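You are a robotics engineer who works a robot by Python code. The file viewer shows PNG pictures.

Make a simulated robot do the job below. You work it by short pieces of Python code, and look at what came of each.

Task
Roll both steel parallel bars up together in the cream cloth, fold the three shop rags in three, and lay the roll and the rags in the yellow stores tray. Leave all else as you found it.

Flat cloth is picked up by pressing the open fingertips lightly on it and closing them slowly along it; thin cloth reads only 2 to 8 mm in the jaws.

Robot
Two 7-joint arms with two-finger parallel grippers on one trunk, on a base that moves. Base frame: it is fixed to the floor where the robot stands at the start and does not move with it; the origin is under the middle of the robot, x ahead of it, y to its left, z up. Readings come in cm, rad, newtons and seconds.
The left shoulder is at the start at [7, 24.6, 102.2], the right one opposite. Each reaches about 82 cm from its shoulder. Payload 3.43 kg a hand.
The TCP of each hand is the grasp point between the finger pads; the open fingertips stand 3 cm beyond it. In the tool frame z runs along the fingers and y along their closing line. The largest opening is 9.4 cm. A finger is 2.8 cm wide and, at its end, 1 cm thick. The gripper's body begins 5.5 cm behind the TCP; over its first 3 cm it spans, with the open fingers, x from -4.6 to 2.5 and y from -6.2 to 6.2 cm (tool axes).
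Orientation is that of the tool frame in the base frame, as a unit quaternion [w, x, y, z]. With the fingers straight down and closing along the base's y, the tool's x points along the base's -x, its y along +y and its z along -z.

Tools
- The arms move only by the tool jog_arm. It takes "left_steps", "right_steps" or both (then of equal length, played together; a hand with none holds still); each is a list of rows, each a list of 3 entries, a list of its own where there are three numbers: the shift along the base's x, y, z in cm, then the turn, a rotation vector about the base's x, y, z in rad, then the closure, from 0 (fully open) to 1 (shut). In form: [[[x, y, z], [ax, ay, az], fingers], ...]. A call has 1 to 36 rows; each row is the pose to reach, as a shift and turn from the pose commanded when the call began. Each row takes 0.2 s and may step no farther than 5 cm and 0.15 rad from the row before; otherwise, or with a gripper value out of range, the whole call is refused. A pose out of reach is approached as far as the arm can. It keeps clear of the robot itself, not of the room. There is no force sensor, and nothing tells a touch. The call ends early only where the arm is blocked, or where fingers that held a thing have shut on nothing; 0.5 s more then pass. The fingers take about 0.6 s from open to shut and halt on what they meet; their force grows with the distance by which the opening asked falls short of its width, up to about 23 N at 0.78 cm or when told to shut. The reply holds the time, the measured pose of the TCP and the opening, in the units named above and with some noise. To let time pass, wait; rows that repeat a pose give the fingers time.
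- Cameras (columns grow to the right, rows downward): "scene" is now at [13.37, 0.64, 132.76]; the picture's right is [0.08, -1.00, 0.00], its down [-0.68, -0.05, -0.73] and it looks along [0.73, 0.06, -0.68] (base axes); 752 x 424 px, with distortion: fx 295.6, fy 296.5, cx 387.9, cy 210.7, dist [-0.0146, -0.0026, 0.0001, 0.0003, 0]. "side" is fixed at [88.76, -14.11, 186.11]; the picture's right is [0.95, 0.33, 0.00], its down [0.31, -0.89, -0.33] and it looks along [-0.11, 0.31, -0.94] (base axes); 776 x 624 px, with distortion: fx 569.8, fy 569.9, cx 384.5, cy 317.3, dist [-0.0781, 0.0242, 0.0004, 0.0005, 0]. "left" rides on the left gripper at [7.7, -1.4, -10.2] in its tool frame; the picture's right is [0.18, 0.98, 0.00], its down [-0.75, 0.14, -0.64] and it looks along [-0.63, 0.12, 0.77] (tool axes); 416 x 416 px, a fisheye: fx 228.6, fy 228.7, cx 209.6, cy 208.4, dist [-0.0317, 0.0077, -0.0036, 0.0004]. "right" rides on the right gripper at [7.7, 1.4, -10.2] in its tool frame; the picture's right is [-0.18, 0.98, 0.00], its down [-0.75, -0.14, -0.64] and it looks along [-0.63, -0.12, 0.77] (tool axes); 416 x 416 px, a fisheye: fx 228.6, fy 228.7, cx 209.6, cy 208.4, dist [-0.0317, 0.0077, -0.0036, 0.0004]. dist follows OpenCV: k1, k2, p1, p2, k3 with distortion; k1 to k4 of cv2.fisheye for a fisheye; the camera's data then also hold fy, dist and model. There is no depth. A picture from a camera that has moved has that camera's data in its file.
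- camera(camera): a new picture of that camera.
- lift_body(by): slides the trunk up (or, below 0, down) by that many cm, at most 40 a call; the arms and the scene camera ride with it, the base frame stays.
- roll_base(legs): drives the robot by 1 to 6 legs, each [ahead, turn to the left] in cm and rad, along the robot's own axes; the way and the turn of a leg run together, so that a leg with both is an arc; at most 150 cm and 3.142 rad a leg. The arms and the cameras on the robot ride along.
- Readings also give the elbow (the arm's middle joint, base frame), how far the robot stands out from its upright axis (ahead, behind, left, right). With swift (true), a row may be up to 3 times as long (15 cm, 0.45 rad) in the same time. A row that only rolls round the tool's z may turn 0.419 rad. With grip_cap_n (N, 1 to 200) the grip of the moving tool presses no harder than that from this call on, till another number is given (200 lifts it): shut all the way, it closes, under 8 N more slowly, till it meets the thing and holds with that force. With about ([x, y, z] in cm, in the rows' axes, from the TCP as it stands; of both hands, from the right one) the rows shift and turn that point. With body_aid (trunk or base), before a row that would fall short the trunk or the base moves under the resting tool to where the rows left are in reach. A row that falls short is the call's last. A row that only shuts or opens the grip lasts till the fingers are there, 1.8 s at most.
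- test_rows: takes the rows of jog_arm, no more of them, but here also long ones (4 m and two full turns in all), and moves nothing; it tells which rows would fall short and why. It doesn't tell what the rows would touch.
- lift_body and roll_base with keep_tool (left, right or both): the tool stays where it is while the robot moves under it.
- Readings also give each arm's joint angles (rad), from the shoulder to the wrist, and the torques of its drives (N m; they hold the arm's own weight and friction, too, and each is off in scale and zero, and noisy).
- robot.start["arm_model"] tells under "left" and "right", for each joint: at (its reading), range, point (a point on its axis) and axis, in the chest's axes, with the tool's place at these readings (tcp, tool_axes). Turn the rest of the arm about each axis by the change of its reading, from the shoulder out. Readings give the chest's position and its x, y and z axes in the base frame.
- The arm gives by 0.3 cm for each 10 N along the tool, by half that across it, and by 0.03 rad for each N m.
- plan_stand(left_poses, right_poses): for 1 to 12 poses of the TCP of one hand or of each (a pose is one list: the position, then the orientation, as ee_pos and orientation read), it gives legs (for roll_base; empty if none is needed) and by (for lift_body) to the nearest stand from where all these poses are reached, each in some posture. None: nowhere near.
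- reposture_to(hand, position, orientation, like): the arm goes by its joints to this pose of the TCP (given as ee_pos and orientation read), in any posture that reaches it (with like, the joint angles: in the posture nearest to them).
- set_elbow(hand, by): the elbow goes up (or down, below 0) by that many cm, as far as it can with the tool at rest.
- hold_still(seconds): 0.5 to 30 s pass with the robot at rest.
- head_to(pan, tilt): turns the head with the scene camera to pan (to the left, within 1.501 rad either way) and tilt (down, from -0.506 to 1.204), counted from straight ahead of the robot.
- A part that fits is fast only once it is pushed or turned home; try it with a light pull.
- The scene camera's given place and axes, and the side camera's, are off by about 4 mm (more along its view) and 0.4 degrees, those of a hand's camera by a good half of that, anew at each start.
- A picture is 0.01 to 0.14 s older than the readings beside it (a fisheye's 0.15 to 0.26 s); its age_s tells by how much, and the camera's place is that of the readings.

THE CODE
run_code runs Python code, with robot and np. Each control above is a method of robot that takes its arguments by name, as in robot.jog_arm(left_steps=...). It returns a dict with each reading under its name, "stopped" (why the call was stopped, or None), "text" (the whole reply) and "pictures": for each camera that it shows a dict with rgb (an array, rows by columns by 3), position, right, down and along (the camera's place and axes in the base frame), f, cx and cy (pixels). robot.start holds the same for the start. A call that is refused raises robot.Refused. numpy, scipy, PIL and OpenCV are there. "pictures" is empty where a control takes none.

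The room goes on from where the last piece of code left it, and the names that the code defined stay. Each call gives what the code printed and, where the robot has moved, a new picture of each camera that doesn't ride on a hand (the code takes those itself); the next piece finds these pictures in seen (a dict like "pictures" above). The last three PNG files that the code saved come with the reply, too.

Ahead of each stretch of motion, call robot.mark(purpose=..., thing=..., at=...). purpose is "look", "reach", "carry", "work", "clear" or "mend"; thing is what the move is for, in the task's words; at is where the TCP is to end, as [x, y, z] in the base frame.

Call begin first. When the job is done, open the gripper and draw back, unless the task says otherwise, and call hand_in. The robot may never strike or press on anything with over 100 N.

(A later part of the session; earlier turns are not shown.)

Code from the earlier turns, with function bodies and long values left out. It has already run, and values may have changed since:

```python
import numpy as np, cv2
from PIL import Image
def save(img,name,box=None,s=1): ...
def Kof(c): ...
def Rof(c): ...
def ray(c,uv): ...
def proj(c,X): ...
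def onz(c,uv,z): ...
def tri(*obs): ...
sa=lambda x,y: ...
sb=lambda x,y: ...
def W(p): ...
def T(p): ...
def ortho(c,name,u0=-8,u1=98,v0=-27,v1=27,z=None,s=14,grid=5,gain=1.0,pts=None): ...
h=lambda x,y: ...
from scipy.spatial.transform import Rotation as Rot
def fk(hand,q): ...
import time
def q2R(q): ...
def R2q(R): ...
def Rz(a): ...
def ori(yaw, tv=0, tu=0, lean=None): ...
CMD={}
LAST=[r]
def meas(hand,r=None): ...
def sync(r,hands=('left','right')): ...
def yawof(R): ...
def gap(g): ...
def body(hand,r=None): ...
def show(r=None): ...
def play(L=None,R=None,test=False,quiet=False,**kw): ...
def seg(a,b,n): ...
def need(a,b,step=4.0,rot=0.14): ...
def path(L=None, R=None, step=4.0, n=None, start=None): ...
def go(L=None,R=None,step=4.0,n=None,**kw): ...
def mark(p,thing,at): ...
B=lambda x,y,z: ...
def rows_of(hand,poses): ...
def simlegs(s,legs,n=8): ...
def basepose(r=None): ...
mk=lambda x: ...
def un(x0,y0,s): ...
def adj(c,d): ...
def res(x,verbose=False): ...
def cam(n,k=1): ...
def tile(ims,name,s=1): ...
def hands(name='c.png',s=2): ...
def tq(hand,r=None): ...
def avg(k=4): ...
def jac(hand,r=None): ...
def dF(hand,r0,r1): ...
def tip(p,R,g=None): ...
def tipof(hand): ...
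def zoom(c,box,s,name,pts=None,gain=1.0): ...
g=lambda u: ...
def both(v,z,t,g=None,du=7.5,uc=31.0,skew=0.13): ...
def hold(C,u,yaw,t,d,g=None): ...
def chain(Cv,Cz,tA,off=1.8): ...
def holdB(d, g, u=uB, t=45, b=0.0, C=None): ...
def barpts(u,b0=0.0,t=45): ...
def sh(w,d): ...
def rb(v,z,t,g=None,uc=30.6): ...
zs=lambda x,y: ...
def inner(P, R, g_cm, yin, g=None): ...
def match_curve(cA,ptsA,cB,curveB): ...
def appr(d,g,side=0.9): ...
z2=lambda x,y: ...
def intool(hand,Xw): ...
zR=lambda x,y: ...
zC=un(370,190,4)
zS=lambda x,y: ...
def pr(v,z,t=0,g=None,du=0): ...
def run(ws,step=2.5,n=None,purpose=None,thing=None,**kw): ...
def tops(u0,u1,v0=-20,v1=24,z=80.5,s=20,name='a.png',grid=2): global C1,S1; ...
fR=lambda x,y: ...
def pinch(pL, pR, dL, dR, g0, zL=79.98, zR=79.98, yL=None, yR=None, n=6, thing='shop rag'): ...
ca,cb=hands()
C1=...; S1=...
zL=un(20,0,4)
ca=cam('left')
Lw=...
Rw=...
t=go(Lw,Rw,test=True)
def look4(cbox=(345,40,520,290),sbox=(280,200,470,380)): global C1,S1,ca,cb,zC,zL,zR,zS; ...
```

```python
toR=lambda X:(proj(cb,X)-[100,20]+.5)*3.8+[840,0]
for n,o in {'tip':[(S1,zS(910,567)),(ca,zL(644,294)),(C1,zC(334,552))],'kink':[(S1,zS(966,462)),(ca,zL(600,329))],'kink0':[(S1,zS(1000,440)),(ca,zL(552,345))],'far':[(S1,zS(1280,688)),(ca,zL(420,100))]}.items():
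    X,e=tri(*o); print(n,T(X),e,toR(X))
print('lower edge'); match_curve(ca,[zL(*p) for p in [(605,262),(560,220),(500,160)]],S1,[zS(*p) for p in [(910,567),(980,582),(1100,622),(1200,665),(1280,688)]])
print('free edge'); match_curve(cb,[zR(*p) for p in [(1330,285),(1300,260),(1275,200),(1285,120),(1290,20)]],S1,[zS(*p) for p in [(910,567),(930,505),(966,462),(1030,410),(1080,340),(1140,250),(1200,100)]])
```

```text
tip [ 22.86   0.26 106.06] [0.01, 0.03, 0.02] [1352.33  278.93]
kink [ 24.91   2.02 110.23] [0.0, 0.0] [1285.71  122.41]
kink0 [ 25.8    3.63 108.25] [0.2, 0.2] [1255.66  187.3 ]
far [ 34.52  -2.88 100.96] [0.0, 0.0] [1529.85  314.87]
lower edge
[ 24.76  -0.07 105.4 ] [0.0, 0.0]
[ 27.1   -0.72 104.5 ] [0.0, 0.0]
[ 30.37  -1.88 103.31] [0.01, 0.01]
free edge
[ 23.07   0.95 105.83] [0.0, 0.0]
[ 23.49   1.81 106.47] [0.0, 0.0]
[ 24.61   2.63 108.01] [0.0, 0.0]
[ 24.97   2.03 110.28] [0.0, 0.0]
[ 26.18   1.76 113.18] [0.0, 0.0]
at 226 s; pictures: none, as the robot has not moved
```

```python
def frame(z,roll):
    z=np.array(z,float); z/=np.linalg.norm(z); x0=np.array([0,0,1.])-z*z[2]; x0/=np.linalg.norm(x0)
    x=Rot.from_rotvec(z*np.radians(roll)).apply(x0); return np.array([x,np.cross(z,x),z]).T
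E=np.array([22.86,0.26,106.06]); Rr=frame([0.96,-0.05,-0.27],-40); print(Rr)
nn=-Rr[:,1] if Rr[1,1]<0 else Rr[:,1]
Pc=E+1.2*Rr[:,0]+0.35*nn
Rw=[tip(Pc-4*Rr[:,2],Rr,gap(4)),tip(Pc+2.5*Rr[:,2],Rr)]
t=go(None,Rw,test=True)
if 'every row' in t['text']:
    mark('reach','red shop rag',Rw[-1][0])
    go(None,Rw,step=[3,1.5])
    ca,cb=cam('left'),cam('right')
    tile([zoom(ca,(200,40,340,180),5.5,None,gain=1.5),zoom(cb,(130,70,300,240),4.5,None,gain=1.6)],'a.png')
```

```text
[[ 0.24  0.13  0.96]
 [ 0.63 -0.77 -0.05]
 [ 0.74  0.62 -0.27]]
test: 8 rows; every row is in reach
t 229.1 stopped: None
  left tcp [ 30.95   5.02 130.98] err [-0.05  0.02 -0.02] yaw -75 z [ 0. -0. -1.] gap 0.26 elbow [ 58.02  18.96 135.8 ] q [2.42 0.27 1.52 1.29 1.33 2.54 0.41]
  right tcp [ 22.62   1.23 106.92] err [-0.   -0.08  0.06] yaw 70 z [ 0.96 -0.04 -0.27] gap 3.92 elbow [-20.3   24.52 107.7 ] q [ 1.06  1.07  2.07  2.08  2.13  0.85 -1.93]
at 230 s; pictures: scene, side, a.png
```

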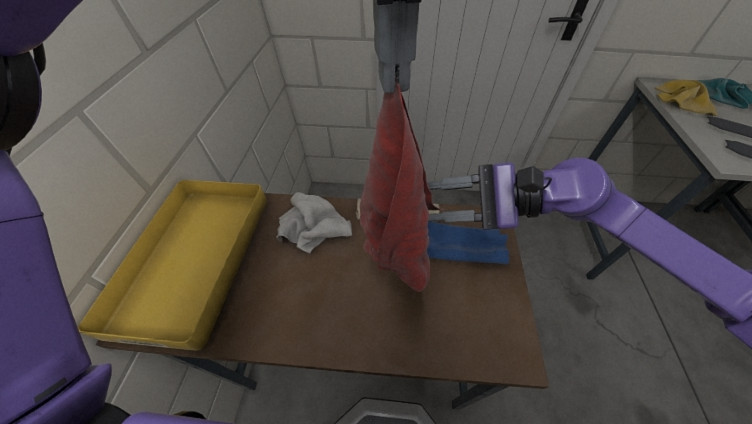

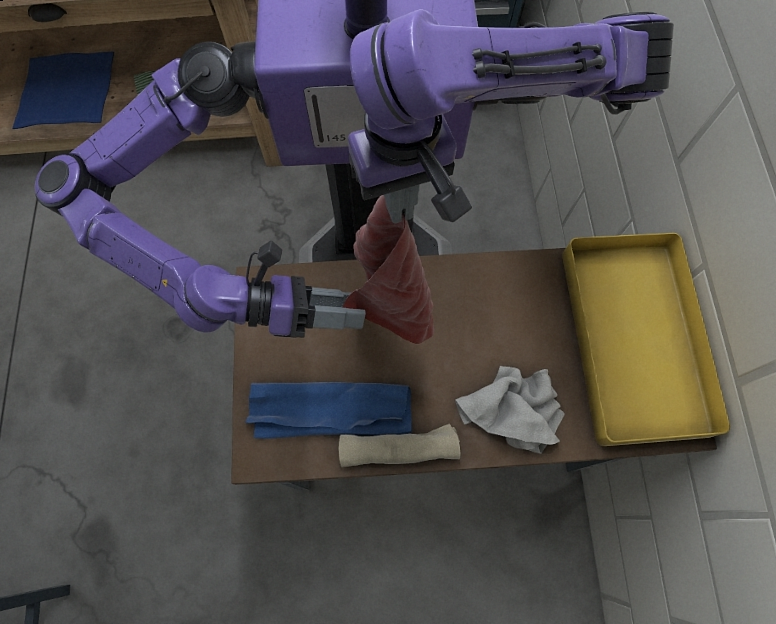

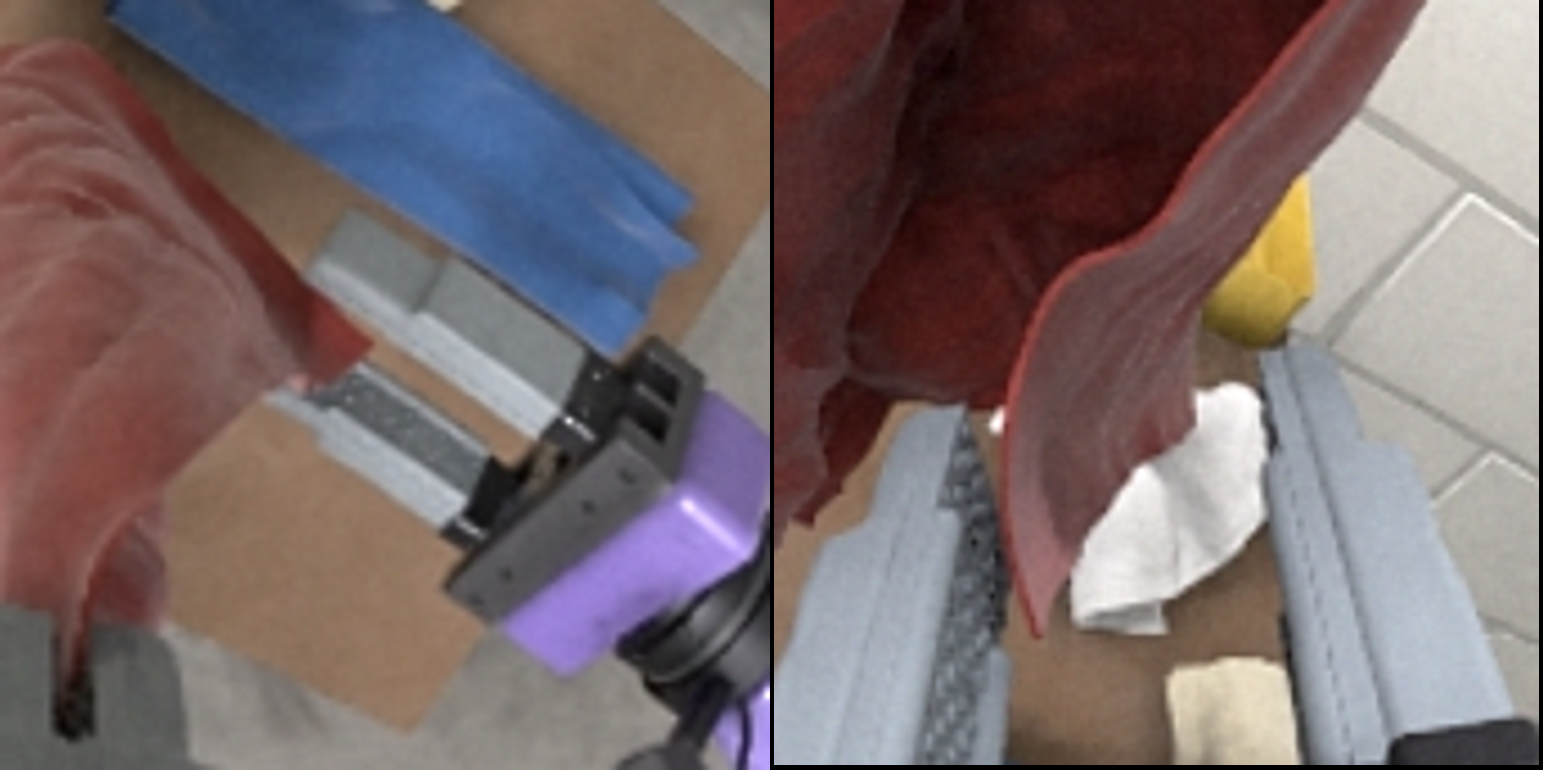

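```python
mark('work','red shop rag',[5,19,114])
go(None,[tip(Pc+2.5*Rr[:,2]+0.3*nn,Rr,1),None],n=[5,1],quiet=True); print(LAST[0]['right_finger_gap'])
keep={h:list(CMD[h]) for h in CMD}
r=robot.lift_body(by=10,keep_tool='both'); sync(r); show()
Lw=[tip([32,8,125],ori(-110)),tip([31,13,118],ori(-148,0,-10)),tip([29.0,18,111],ori(-180,0,-20))]
Rw=[tip([18,7,107],ori(15,0,56)),tip([10.5,13,108.5],ori(5,0,28)),tip([5.6,18,111],ori(0))]
for a,b in zip(Lw,Rw): print(np.linalg.norm(a[0]+3*a[1][:,2]-b[0]-3*b[1][:,2]))
t=go(Lw,Rw,test=True)
```

```text
0.22
t 238.7 stopped: None
  left tcp [ 30.97   4.97 131.  ] err [0. 0. 0.] yaw -75 z [ 0. -0. -1.] gap 0.26 elbow [ 61.47  15.03 140.1 ] q [2.17 0.39 1.64 1.61 1.31 2.3  0.75]
  right tcp [ 22.57   1.54 106.67] err [0. 0. 0.] yaw 69 z [ 0.96 -0.05 -0.26] gap 0.22 elbow [-19.76  25.81 114.2 ] q [ 0.85  1.05  2.    2.02  2.16  0.77 -2.18]
22.82542442102666
22.594247055390007
23.4
test: 15 rows; right hand would fall short: row 12, 13, 14, 15 (row 12: joint 4 at its end (1 is at the shoulder); short by 0.8 cm and 0.052 rad; the last pose is in reach with the trunk moved by -10.0 cm; with body_aid the robot looks for a place from which the rows are in reach)
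at 239 s; pictures: scene, side
```

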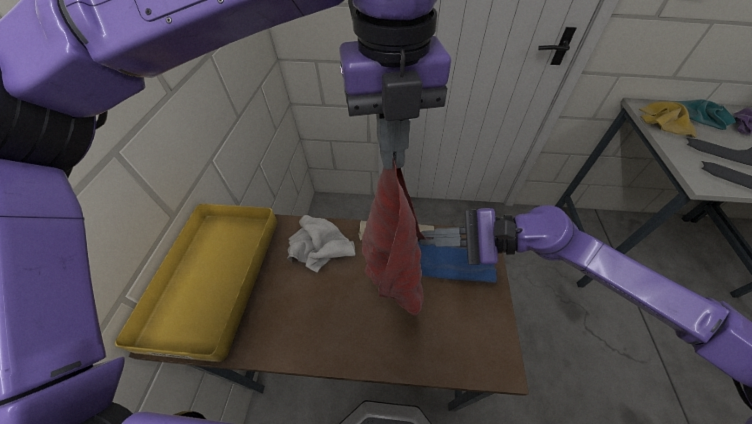

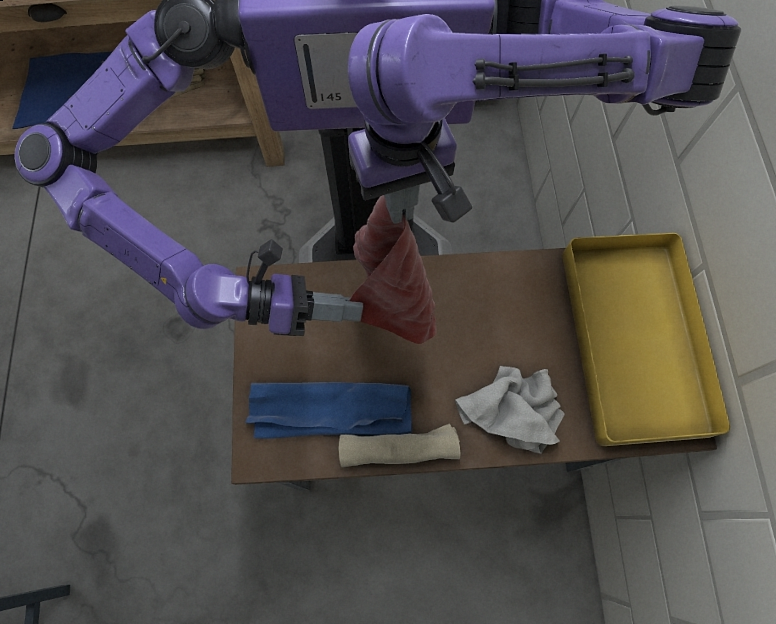

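```python
def ori2(yaw,tv=0,tu=0): return Rot.from_rotvec(np.radians([tv,0,0])).as_matrix()@ori(yaw,0,tu)
Lw=[tip([32,8,125],ori2(-110,6)),tip([31,13,118],ori2(-148,16,-10)),tip([29.0,18.5,111],ori2(-180,25,-20))]
Rw=[tip([18,7,107],ori2(15,5,56)),tip([10.5,13,108.5],ori2(5,16,28)),tip([5.6,18.5,111],ori2(0,25))]
t=go(Lw,Rw,test=True)
if 'every row' in t['text']:
    go(Lw,Rw,step=2.5); r0=LAST[0]
    look4((340,140,700,424),(180,150,440,380))
```

```text
test: 15 rows; every row is in reach
t 242.1 stopped: None
  left tcp [ 30.04  17.34 113.59] err [0.01 0.03 0.04] yaw -171 z [-0.34  0.4  -0.85] gap 0.26 elbow [ 69.4   13.77 124.2 ] q [ 1.55  0.7   1.77  2.22  1.6   1.65 -0.45]
  right tcp [  5.6   17.19 113.77] err [-0.   -0.04  0.05] yaw -0 z [ 0.    0.42 -0.91] gap 0.22 elbow [-22.34  26.89 125.2 ] q [ 1.6   1.23  1.77  2.33  1.19  2.47 -1.33]
at 245 s; pictures: scene, side, b.png
```

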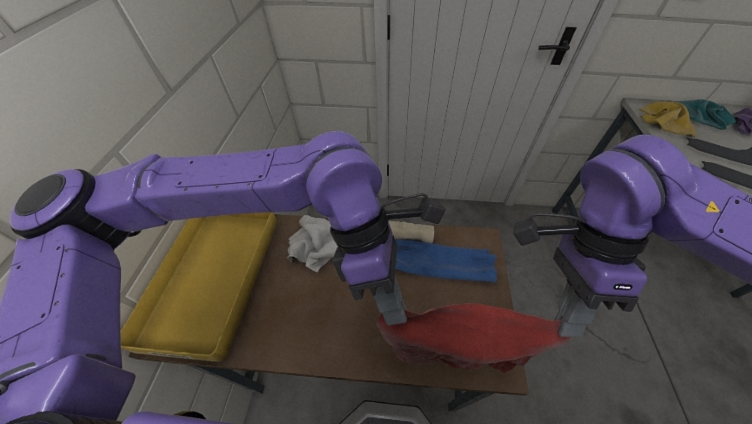

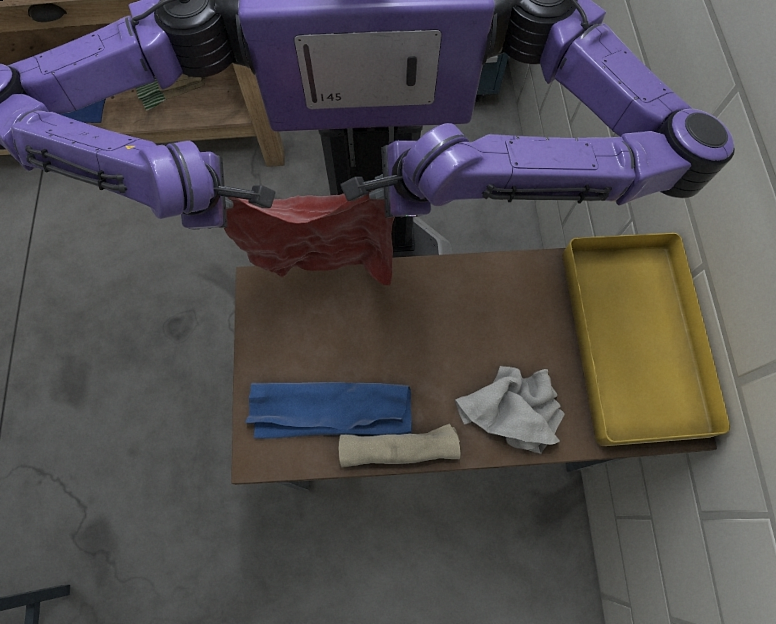

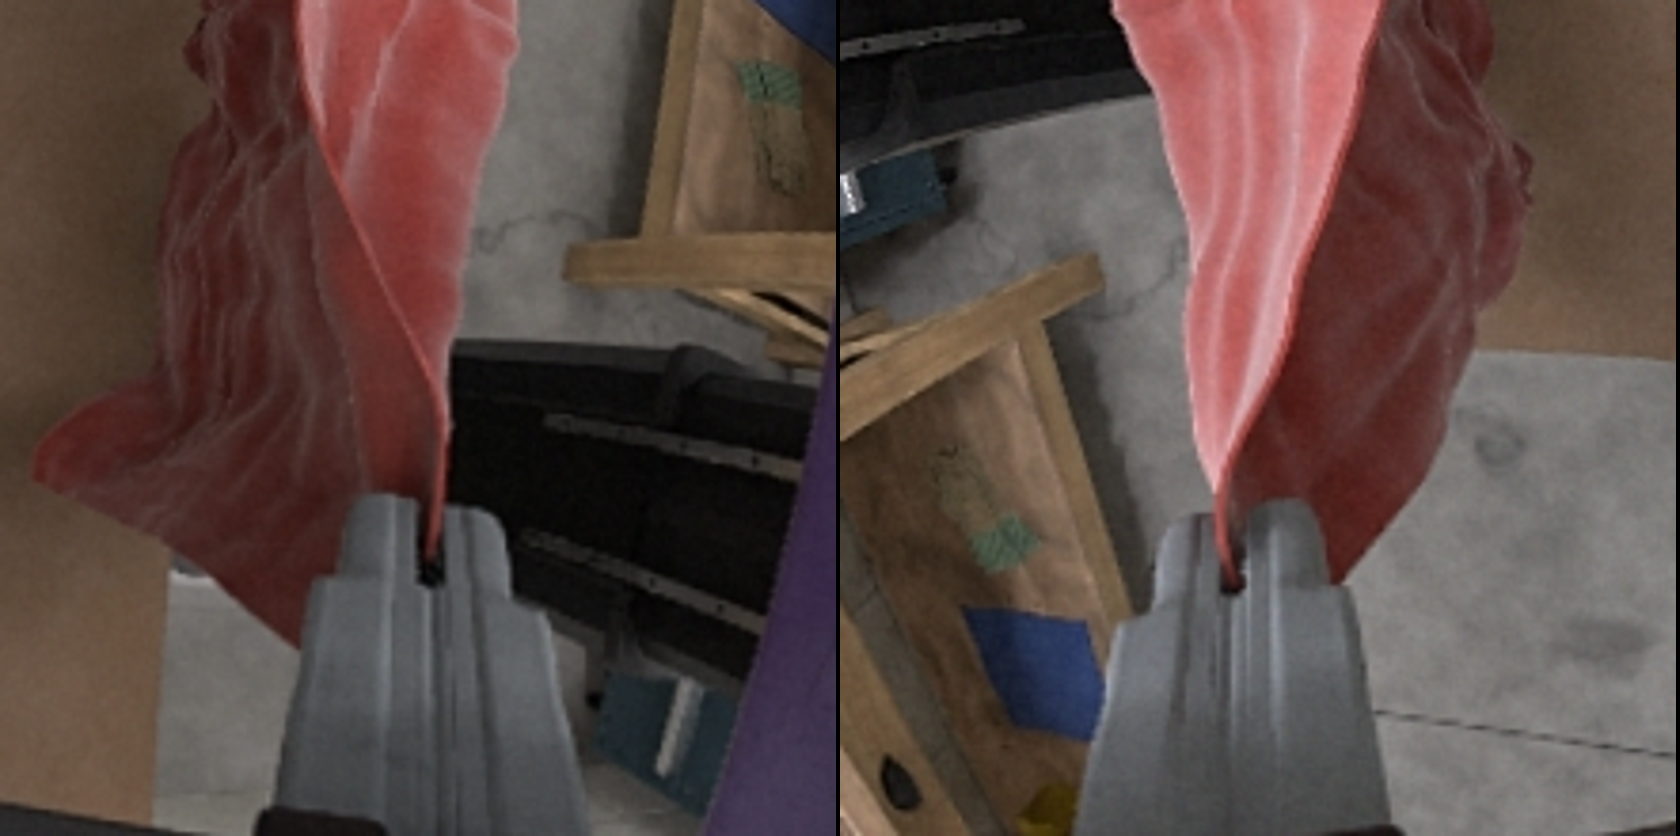

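```python
go([tip([29.4,18.5,111],ori2(-180,25,-20))],[tip([5.0,18.5,111],ori2(0,25))],n=[3]); print(dF('left',r0,LAST[0]),dF('right',r0,LAST[0]))
time.sleep(3.4); ca,cb=cam('left'),cam('right'); C1=cam('scene',2); S1=cam('side',2)
tile([zoom(C1,(360,280,600,390),3.8,None,gain=1.6),zoom(S1,(205,180,415,300),3.8,None,gain=1.5)],'a.png')
tile([ca['rgb'][:260],cb['rgb'][:260]],'b.png',2)
```

```text
t 245.7 stopped: None
  left tcp [ 30.36  17.33 113.55] err [-0.06  0.02 -0.  ] yaw -171 z [-0.34  0.4  -0.85] gap 0.26 elbow [ 69.7   13.97 124.2 ] q [ 1.55  0.71  1.77  2.22  1.6   1.66 -0.47]
  right tcp [  5.    17.22 113.73] err [ 0.   -0.01  0.01] yaw -0 z [ 0.    0.42 -0.91] gap 0.22 elbow [-22.61  27.54 125.2 ] q [ 1.61  1.25  1.76  2.33  1.18  2.48 -1.36]
[-1.49  0.25  0.16] [ 0.72 -0.4   0.37]
at 246 s; pictures: scene, side, a.png, b.png
```

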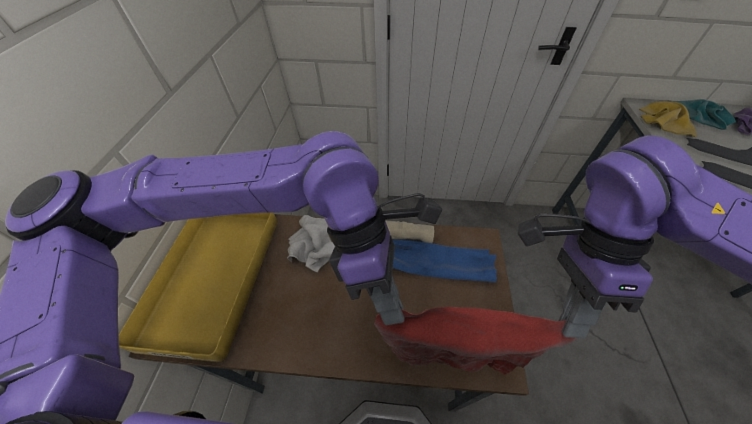

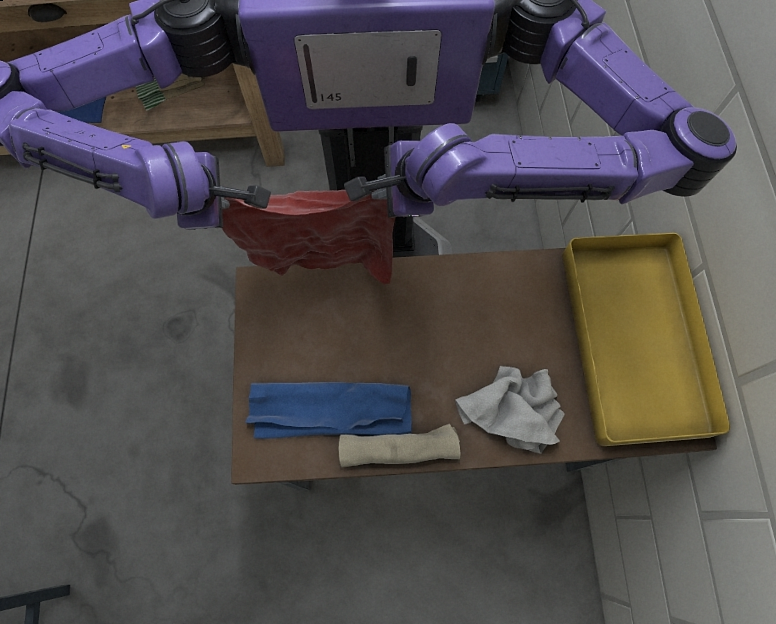

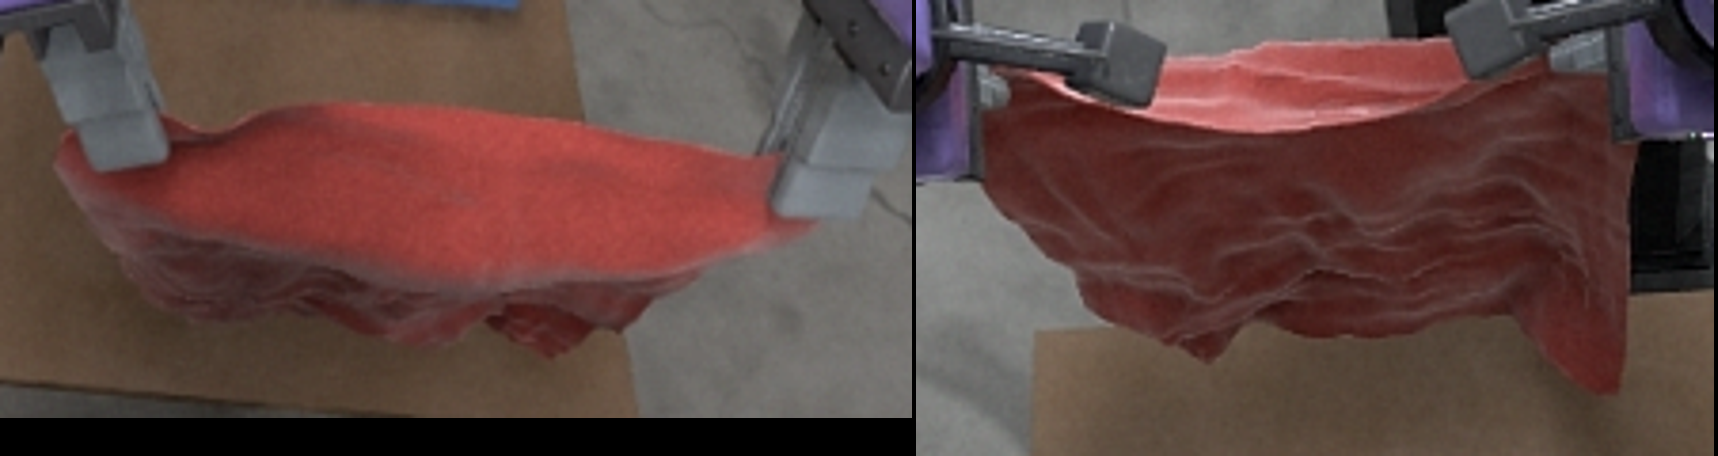

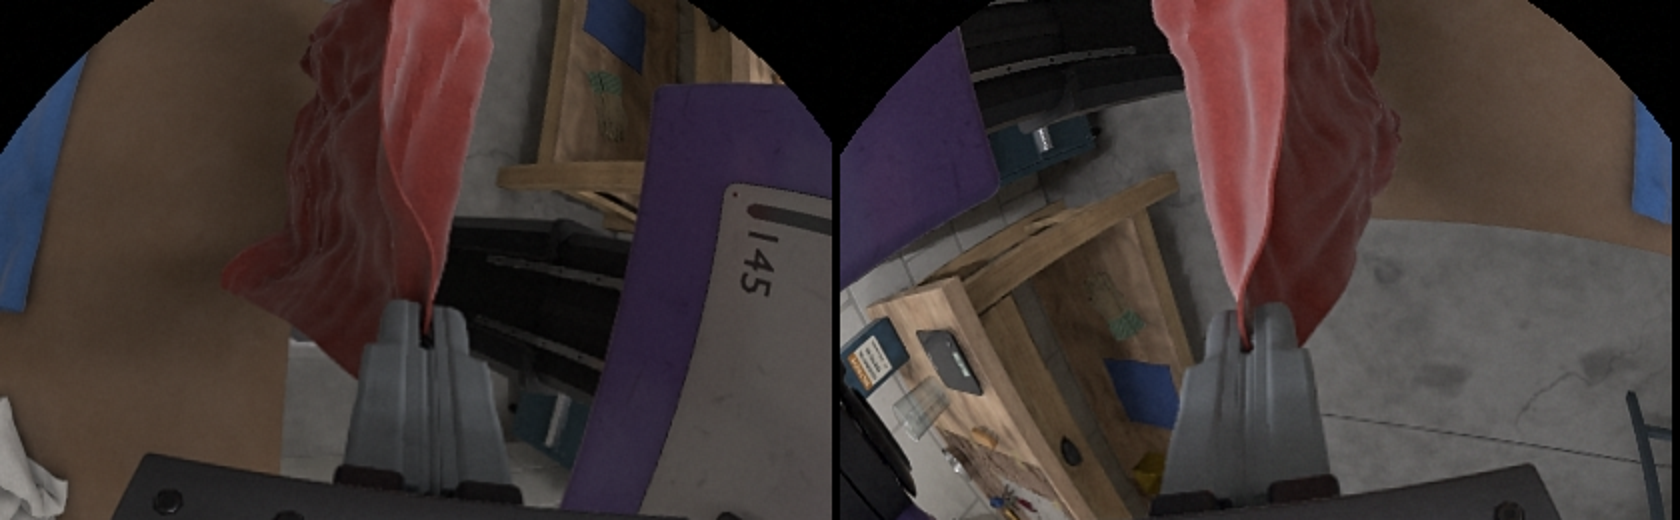

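```python
show()
C1=cam('scene',2); S1=cam('side',2)
save(np.clip(C1['rgb']*1.5,0,255).astype(np.uint8),'a.png',None,2)
save(np.clip(S1['rgb']*1.2,0,255).astype(np.uint8),'b.png',None,1.6)
ca,cb=cam('left'),cam('right'); tile([ca['rgb'],cb['rgb']],'c.png',2)
```

```text
t 245.7 stopped: None
  left tcp [ 30.36  17.33 113.55] err [-0.06  0.02 -0.  ] yaw -171 z [-0.34  0.4  -0.85] gap 0.26 elbow [ 69.7   13.97 124.2 ] q [ 1.55  0.71  1.77  2.22  1.6   1.66 -0.47]
  right tcp [  5.    17.22 113.73] err [ 0.   -0.01  0.01] yaw -0 z [ 0.    0.42 -0.91] gap 0.22 elbow [-22.61  27.54 125.2 ] q [ 1.61  1.25  1.76  2.33  1.18  2.48 -1.36]
at 246 s; pictures: a.png, b.png, c.png
```

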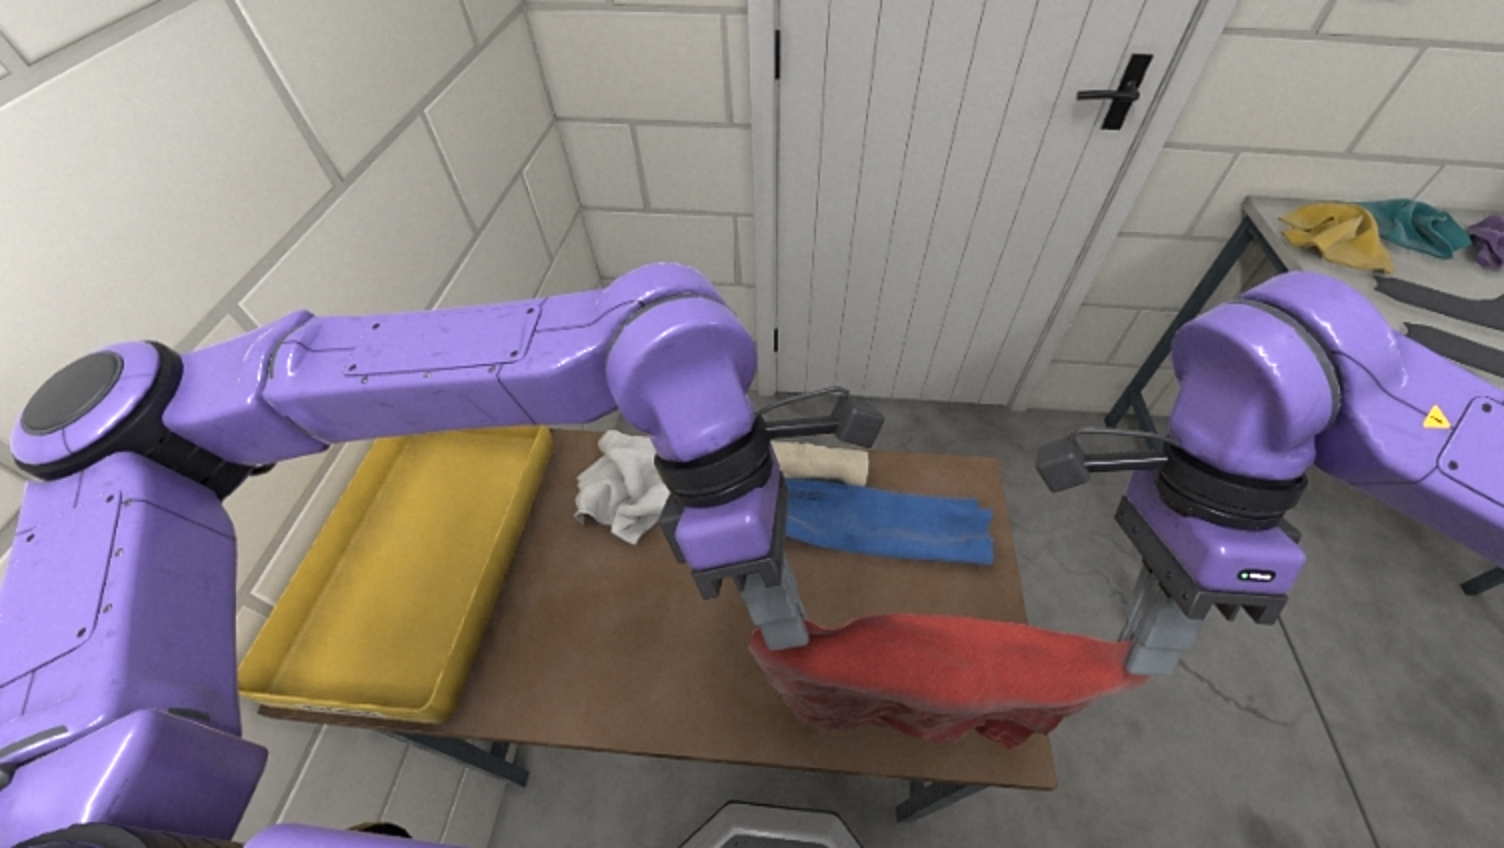

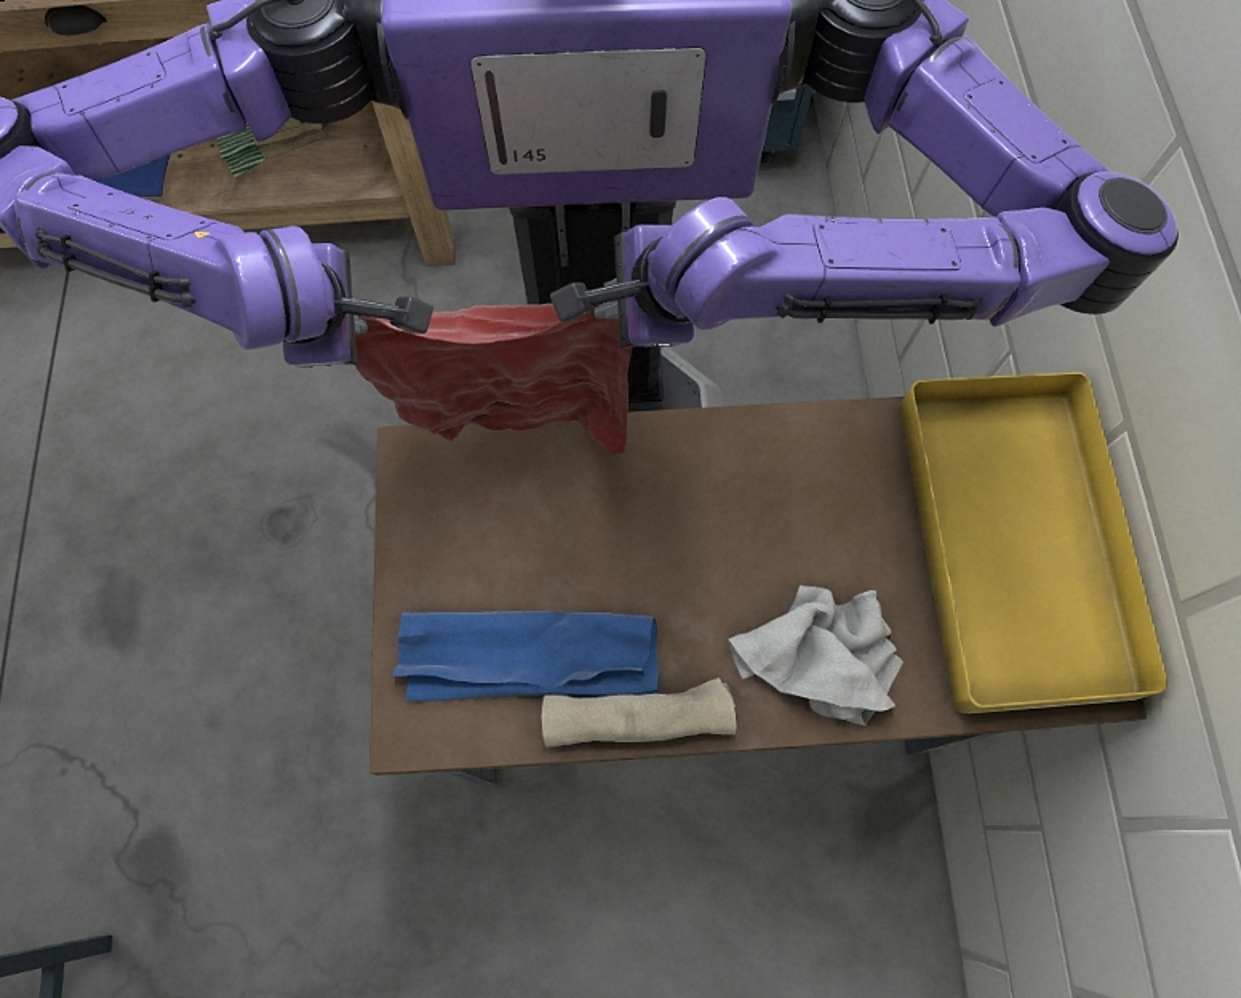

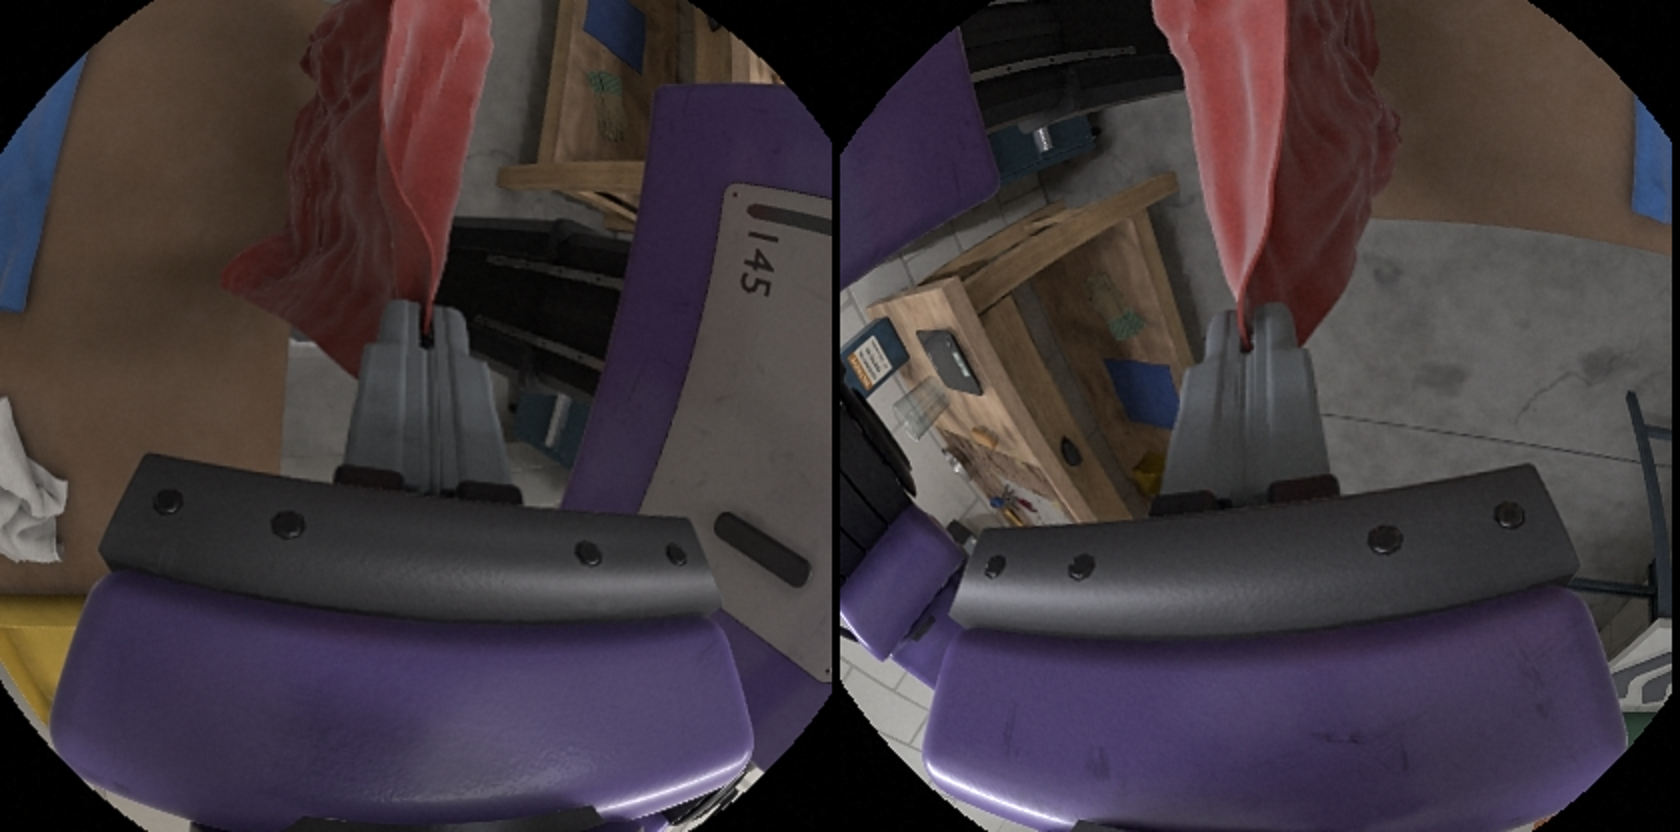

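```python
i1=zoom(C1,(365,295,585,385),7,None,gain=2.2); i2=zoom(S1,(205,175,425,295),7,None,gain=1.9)
Image.fromarray(np.vstack([i1,i2])).save('a.png')
zC=un(365,295,7); zS=lambda x,y: un(205,175,7)(x,y-630)
tile([zoom(ca,(90,0,290,200),4,None,gain=1.8),zoom(cb,(130,0,330,200),4,None,gain=1.8)],'b.png')
zL=un(90,0,4); zR=lambda x,y: un(130,0,4)(x-804,y)
r=LAST[0]; print(T(r['chest position']), {k:v for k,v in r.items() if 'out' in k or 'ahead' in k})
print(r['text'])
```

```text
[ 28.9   45.45 124.2 ] {"left joints allow a turn about the tool's z of": [2.443, -3.491], "right joints allow a turn about the tool's z of": [4.538, -1.571], 'stands out': [42.0, 27.0, 48.0, 58.0]}
t: 245.7
left_ee_pos: [73.91, 29.12, 113.55]
left_orientation: [-0.208, -0.225, 0.935, 0.177]
left_finger_gap: 0.26
left_joint angles: [1.546, 0.709, 1.77, 2.22, 1.604, 1.655, -0.468]
left_joint torques: [10.49, 0.11, 7.33, -0.75, 0.16, -0.08, -0.05]
left_elbow: [111.5, 41.2, 124.2]
right_ee_pos: [50.56, 19.23, 113.73]
right_orientation: [-0.213, 0.957, 0.191, -0.042]
right_finger_gap: 0.22
right_joint angles: [1.611, 1.253, 1.761, 2.327, 1.182, 2.475, -1.358]
right_joint torques: [15.92, -0.03, 9.01, -0.05, 0.28, 0.6, -0.03]
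right_elbow: [21.1, 18.1, 125.2]
left joints allow a turn about the tool's z of: [2.443, -3.491]
right joints allow a turn about the tool's z of: [4.538, -1.571]
trunk travel left (down, up): [-82.2, 1.8]
robot x, y, heading: [61.3, 54.41, -1.194]
stands out: [42.0, 27.0, 48.0, 58.0]
chest position: [61.71, 54.49, 124.2]
chest axes: [[0.3713, -0.9285, -0.0001], [0.9285, 0.3713, 0.0001], [-0.0001, -0.0001, 1.0]]
head pan, tilt: [0.099, 0.902]
at 246 s; pictures: a.png, b.png
```

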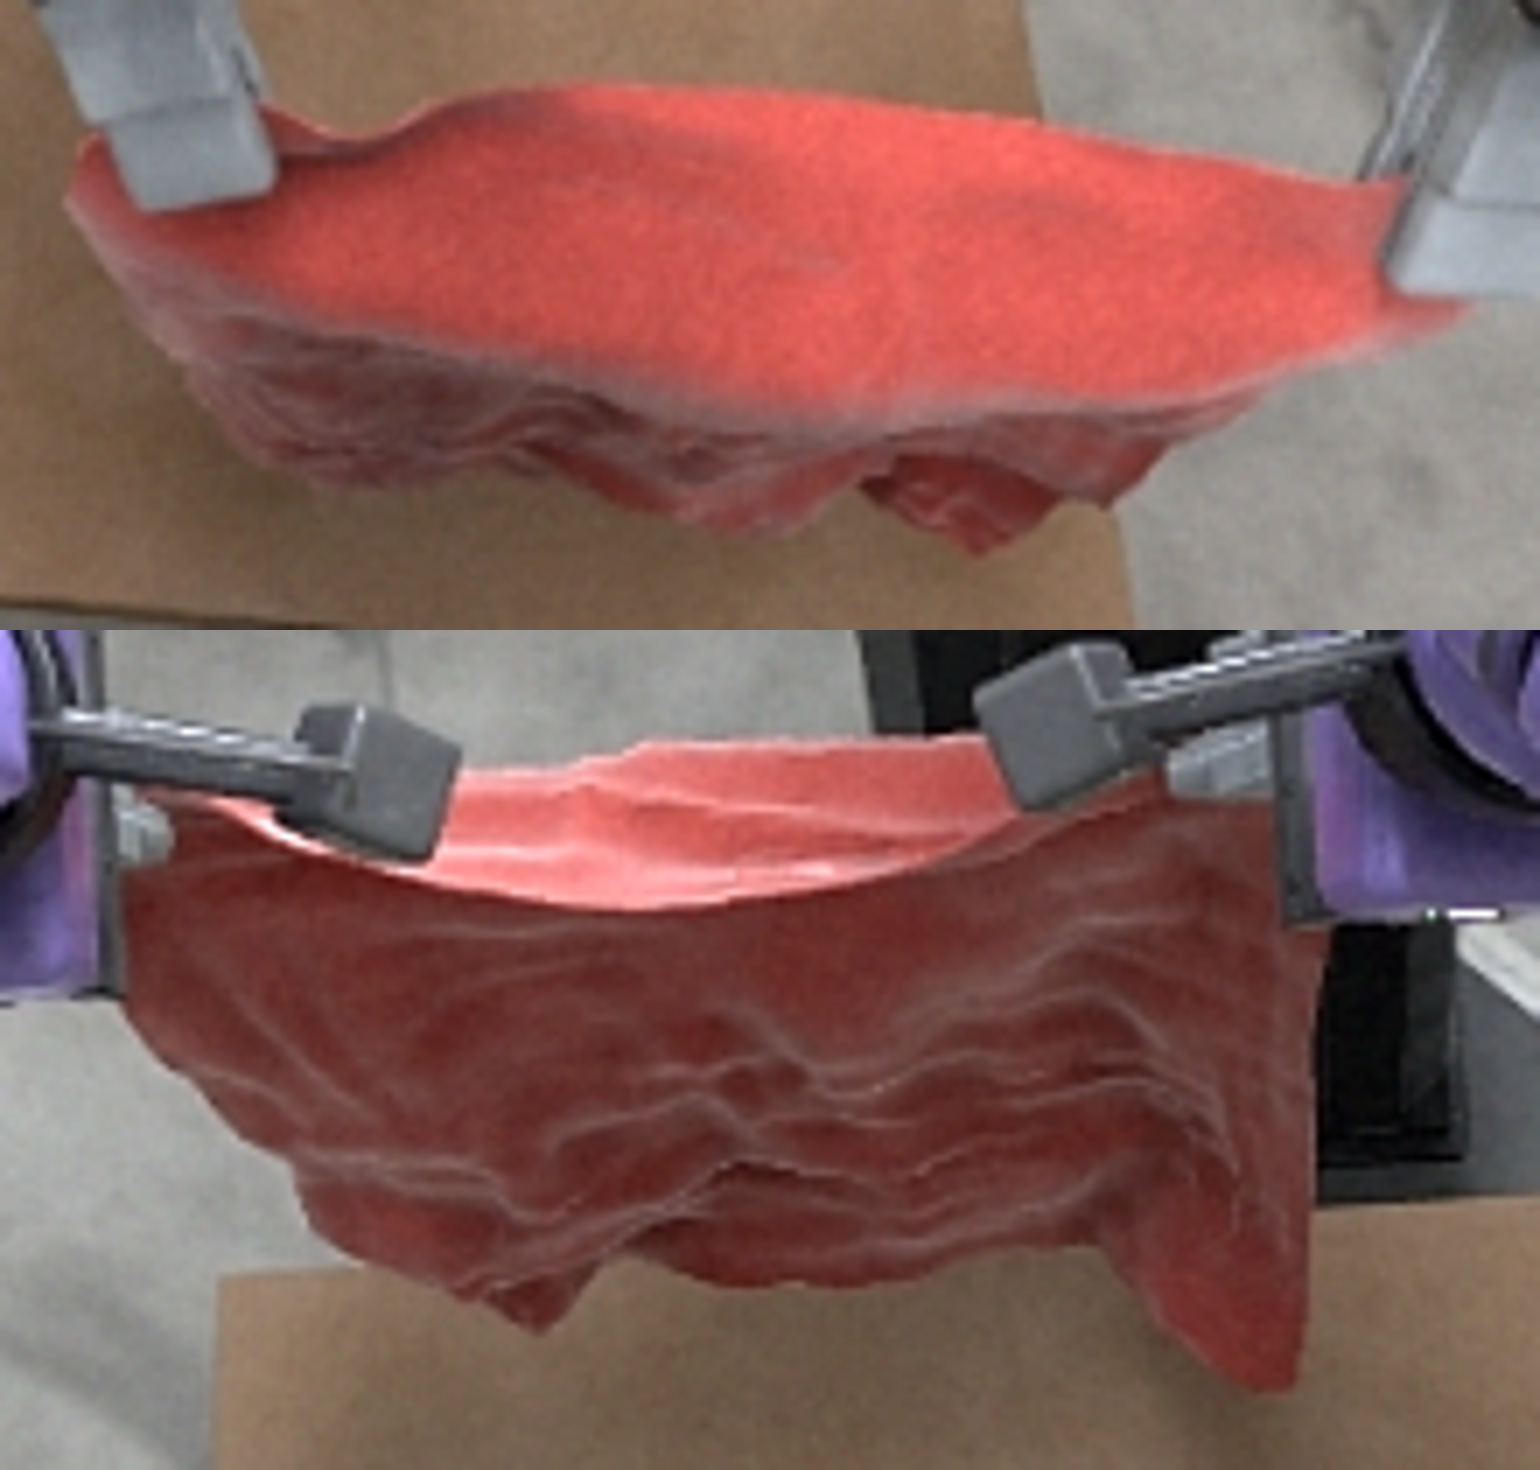

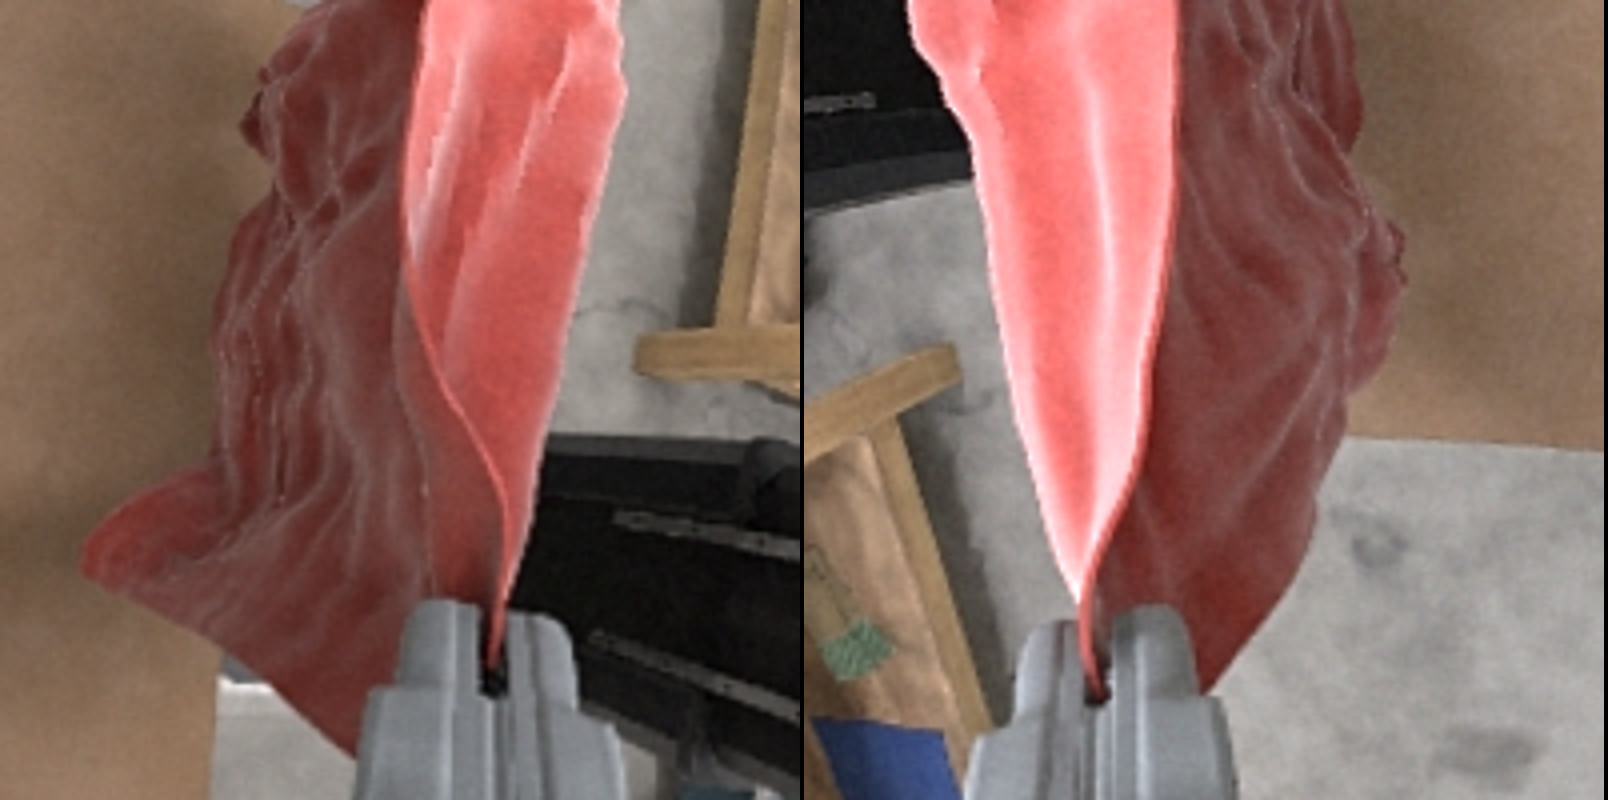

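```python
X,e=tri((S1,zS(1275,1388)),(ca,zL(86,568))); print('+u corner',T(X),e)
X,e=tri((S1,zS(540,1333)),(C1,zC(985,552))); print('-u corner',T(X),e)
X,e=tri((S1,zS(540,1333)),(ca,zL(243,125))); print('-u corner',T(X),e)
X,e=tri((S1,zS(740,1162)),(C1,zC(700,530))); print('hem',T(X),e)
X,e=tri((S1,zS(480,1298)),(C1,zC(1105,507))); print('hem',T(X),e)
match_curve(S1,[zS(820,1288),zS(1090,1245),zS(630,1255)],C1,[zC(*p) for p in [(200,395),(260,460),(340,488),(480,470),(560,470),(690,530),(770,535),(870,480),(985,552)]])
match_curve(S1,[zS(125,1000),zS(200,1085),zS(295,1170),zS(320,1235)],cb,[zR(*p) for p in [(1200,695),(1310,545),(1345,400),(1395,340),(1405,260)]])
match_curve(S1,[zS(1325,940),zS(1312,1100),zS(1305,1250)],ca,[zL(*p) for p in [(355,755),(270,685),(215,640),(86,575)]])
```

```text
+u corner [30.47 14.16 85.75] [0.17, 0.17]
-u corner [ 7.71 18.75 83.78] [2.21, 2.21]
-u corner [10.03 17.49 84.74] [0.01, 0.01]
hem [15.72 20.24 89.32] [0.5, 0.5]
hem [ 6.37 18.1  88.55] [2.78, 2.78]
[17.86 18.29 84.9 ] [0.01, 0.01]
[25.44 19.05 85.05] [0.01, 0.01]
[12.62 19.49 85.21] [0.0, 0.0]
[  3.65  17.8  104.33] [0.0, 0.0]
[ 4.19 18.02 99.51] [0.01, 0.01]
[ 5.09 18.71 93.25] [0.0, 0.0]
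[ 4.62 19.21 88.26] [0.0, 0.0]
[ 31.66  17.74 103.9 ] [0.0, 0.0]
[31.4  17.18 96.84] [0.0, 0.0]
[31.18 15.72 91.13] [0.0, 0.0]
at 246 s; pictures: none, as the robot has not moved
```

```python
G={'uL':29.4,'uR':5.0,'yL':-180,'yR':0,'tuL':-20,'tuR':0,'dv':0.0}
def pr(v,z,t=0,g=None,du=0): return tip([G['uL']+du,v+G['dv'],z],ori2(G['yL'],t,G['tuL']),g),tip([G['uR']-du,v-G['dv'],z],ori2(G['yR'],t,G['tuR']),g)
ws=[pr(23,110,34),pr(26.5,106.5,41),pr(26,103,38),pr(21,100,28),pr(14,97,17),pr(7,94,9),pr(1.5,91.3,4),pr(-2.0,89,0)]
t=go([w[0] for w in ws],[w[1] for w in ws],step=4.5,test=True)
```

```text
test: 14 rows; every row is in reach
at 246 s; pictures: scene, side
```

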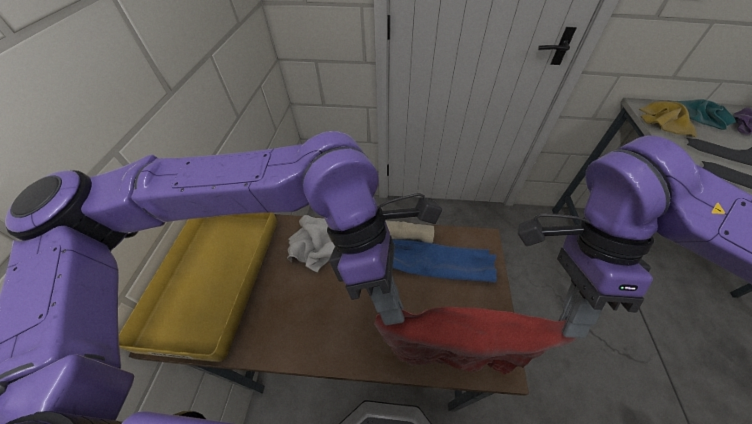

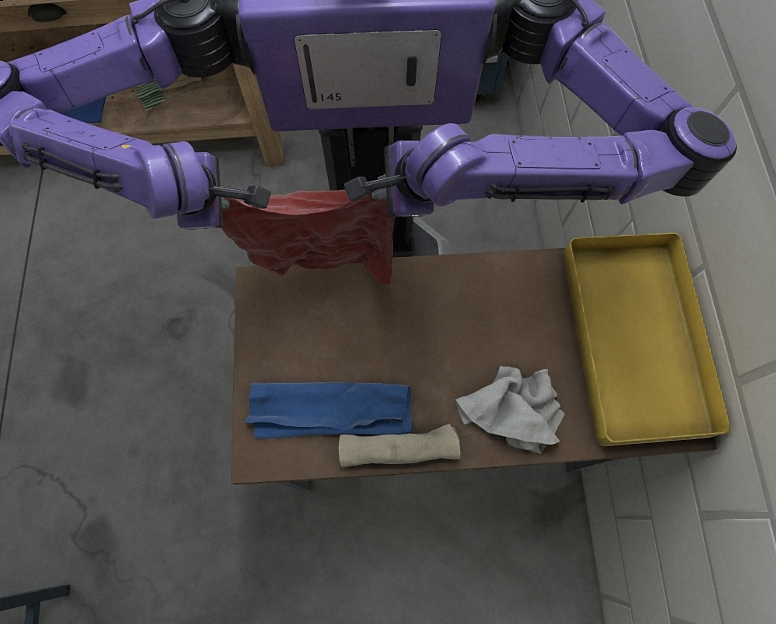

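```python
mark('carry','red shop rag',ws[-1][1][0])
r=go([w[0] for w in ws],[w[1] for w in ws],step=2.5)
time.sleep(1.0)
tops(-2,40,-16,26,s=19)
ca,cb=cam('left'),cam('right'); tile([ca['rgb'],cb['rgb']],'c.png',2)
```

```text
t 250.8 stopped: None
  left tcp [30.43 -1.97 91.86] err [0.   0.03 0.04] yaw 180 z [-0.34  0.   -0.94] gap 0.26 elbow [ 66.02  12.69 117.7 ] q [ 1.33  0.56  1.45  1.7   1.15  1.21 -0.77]
  right tcp [ 5.   -2.01 92.04] err [-0.   -0.01  0.04] yaw 0 z [-0.    0.01 -1.  ] gap 0.22 elbow [-18.1   21.22 118.1 ] q [ 1.24  0.96  1.6   1.82  0.83  1.66 -1.21]
at 254 s; pictures: scene, side, a.png, c.png
```

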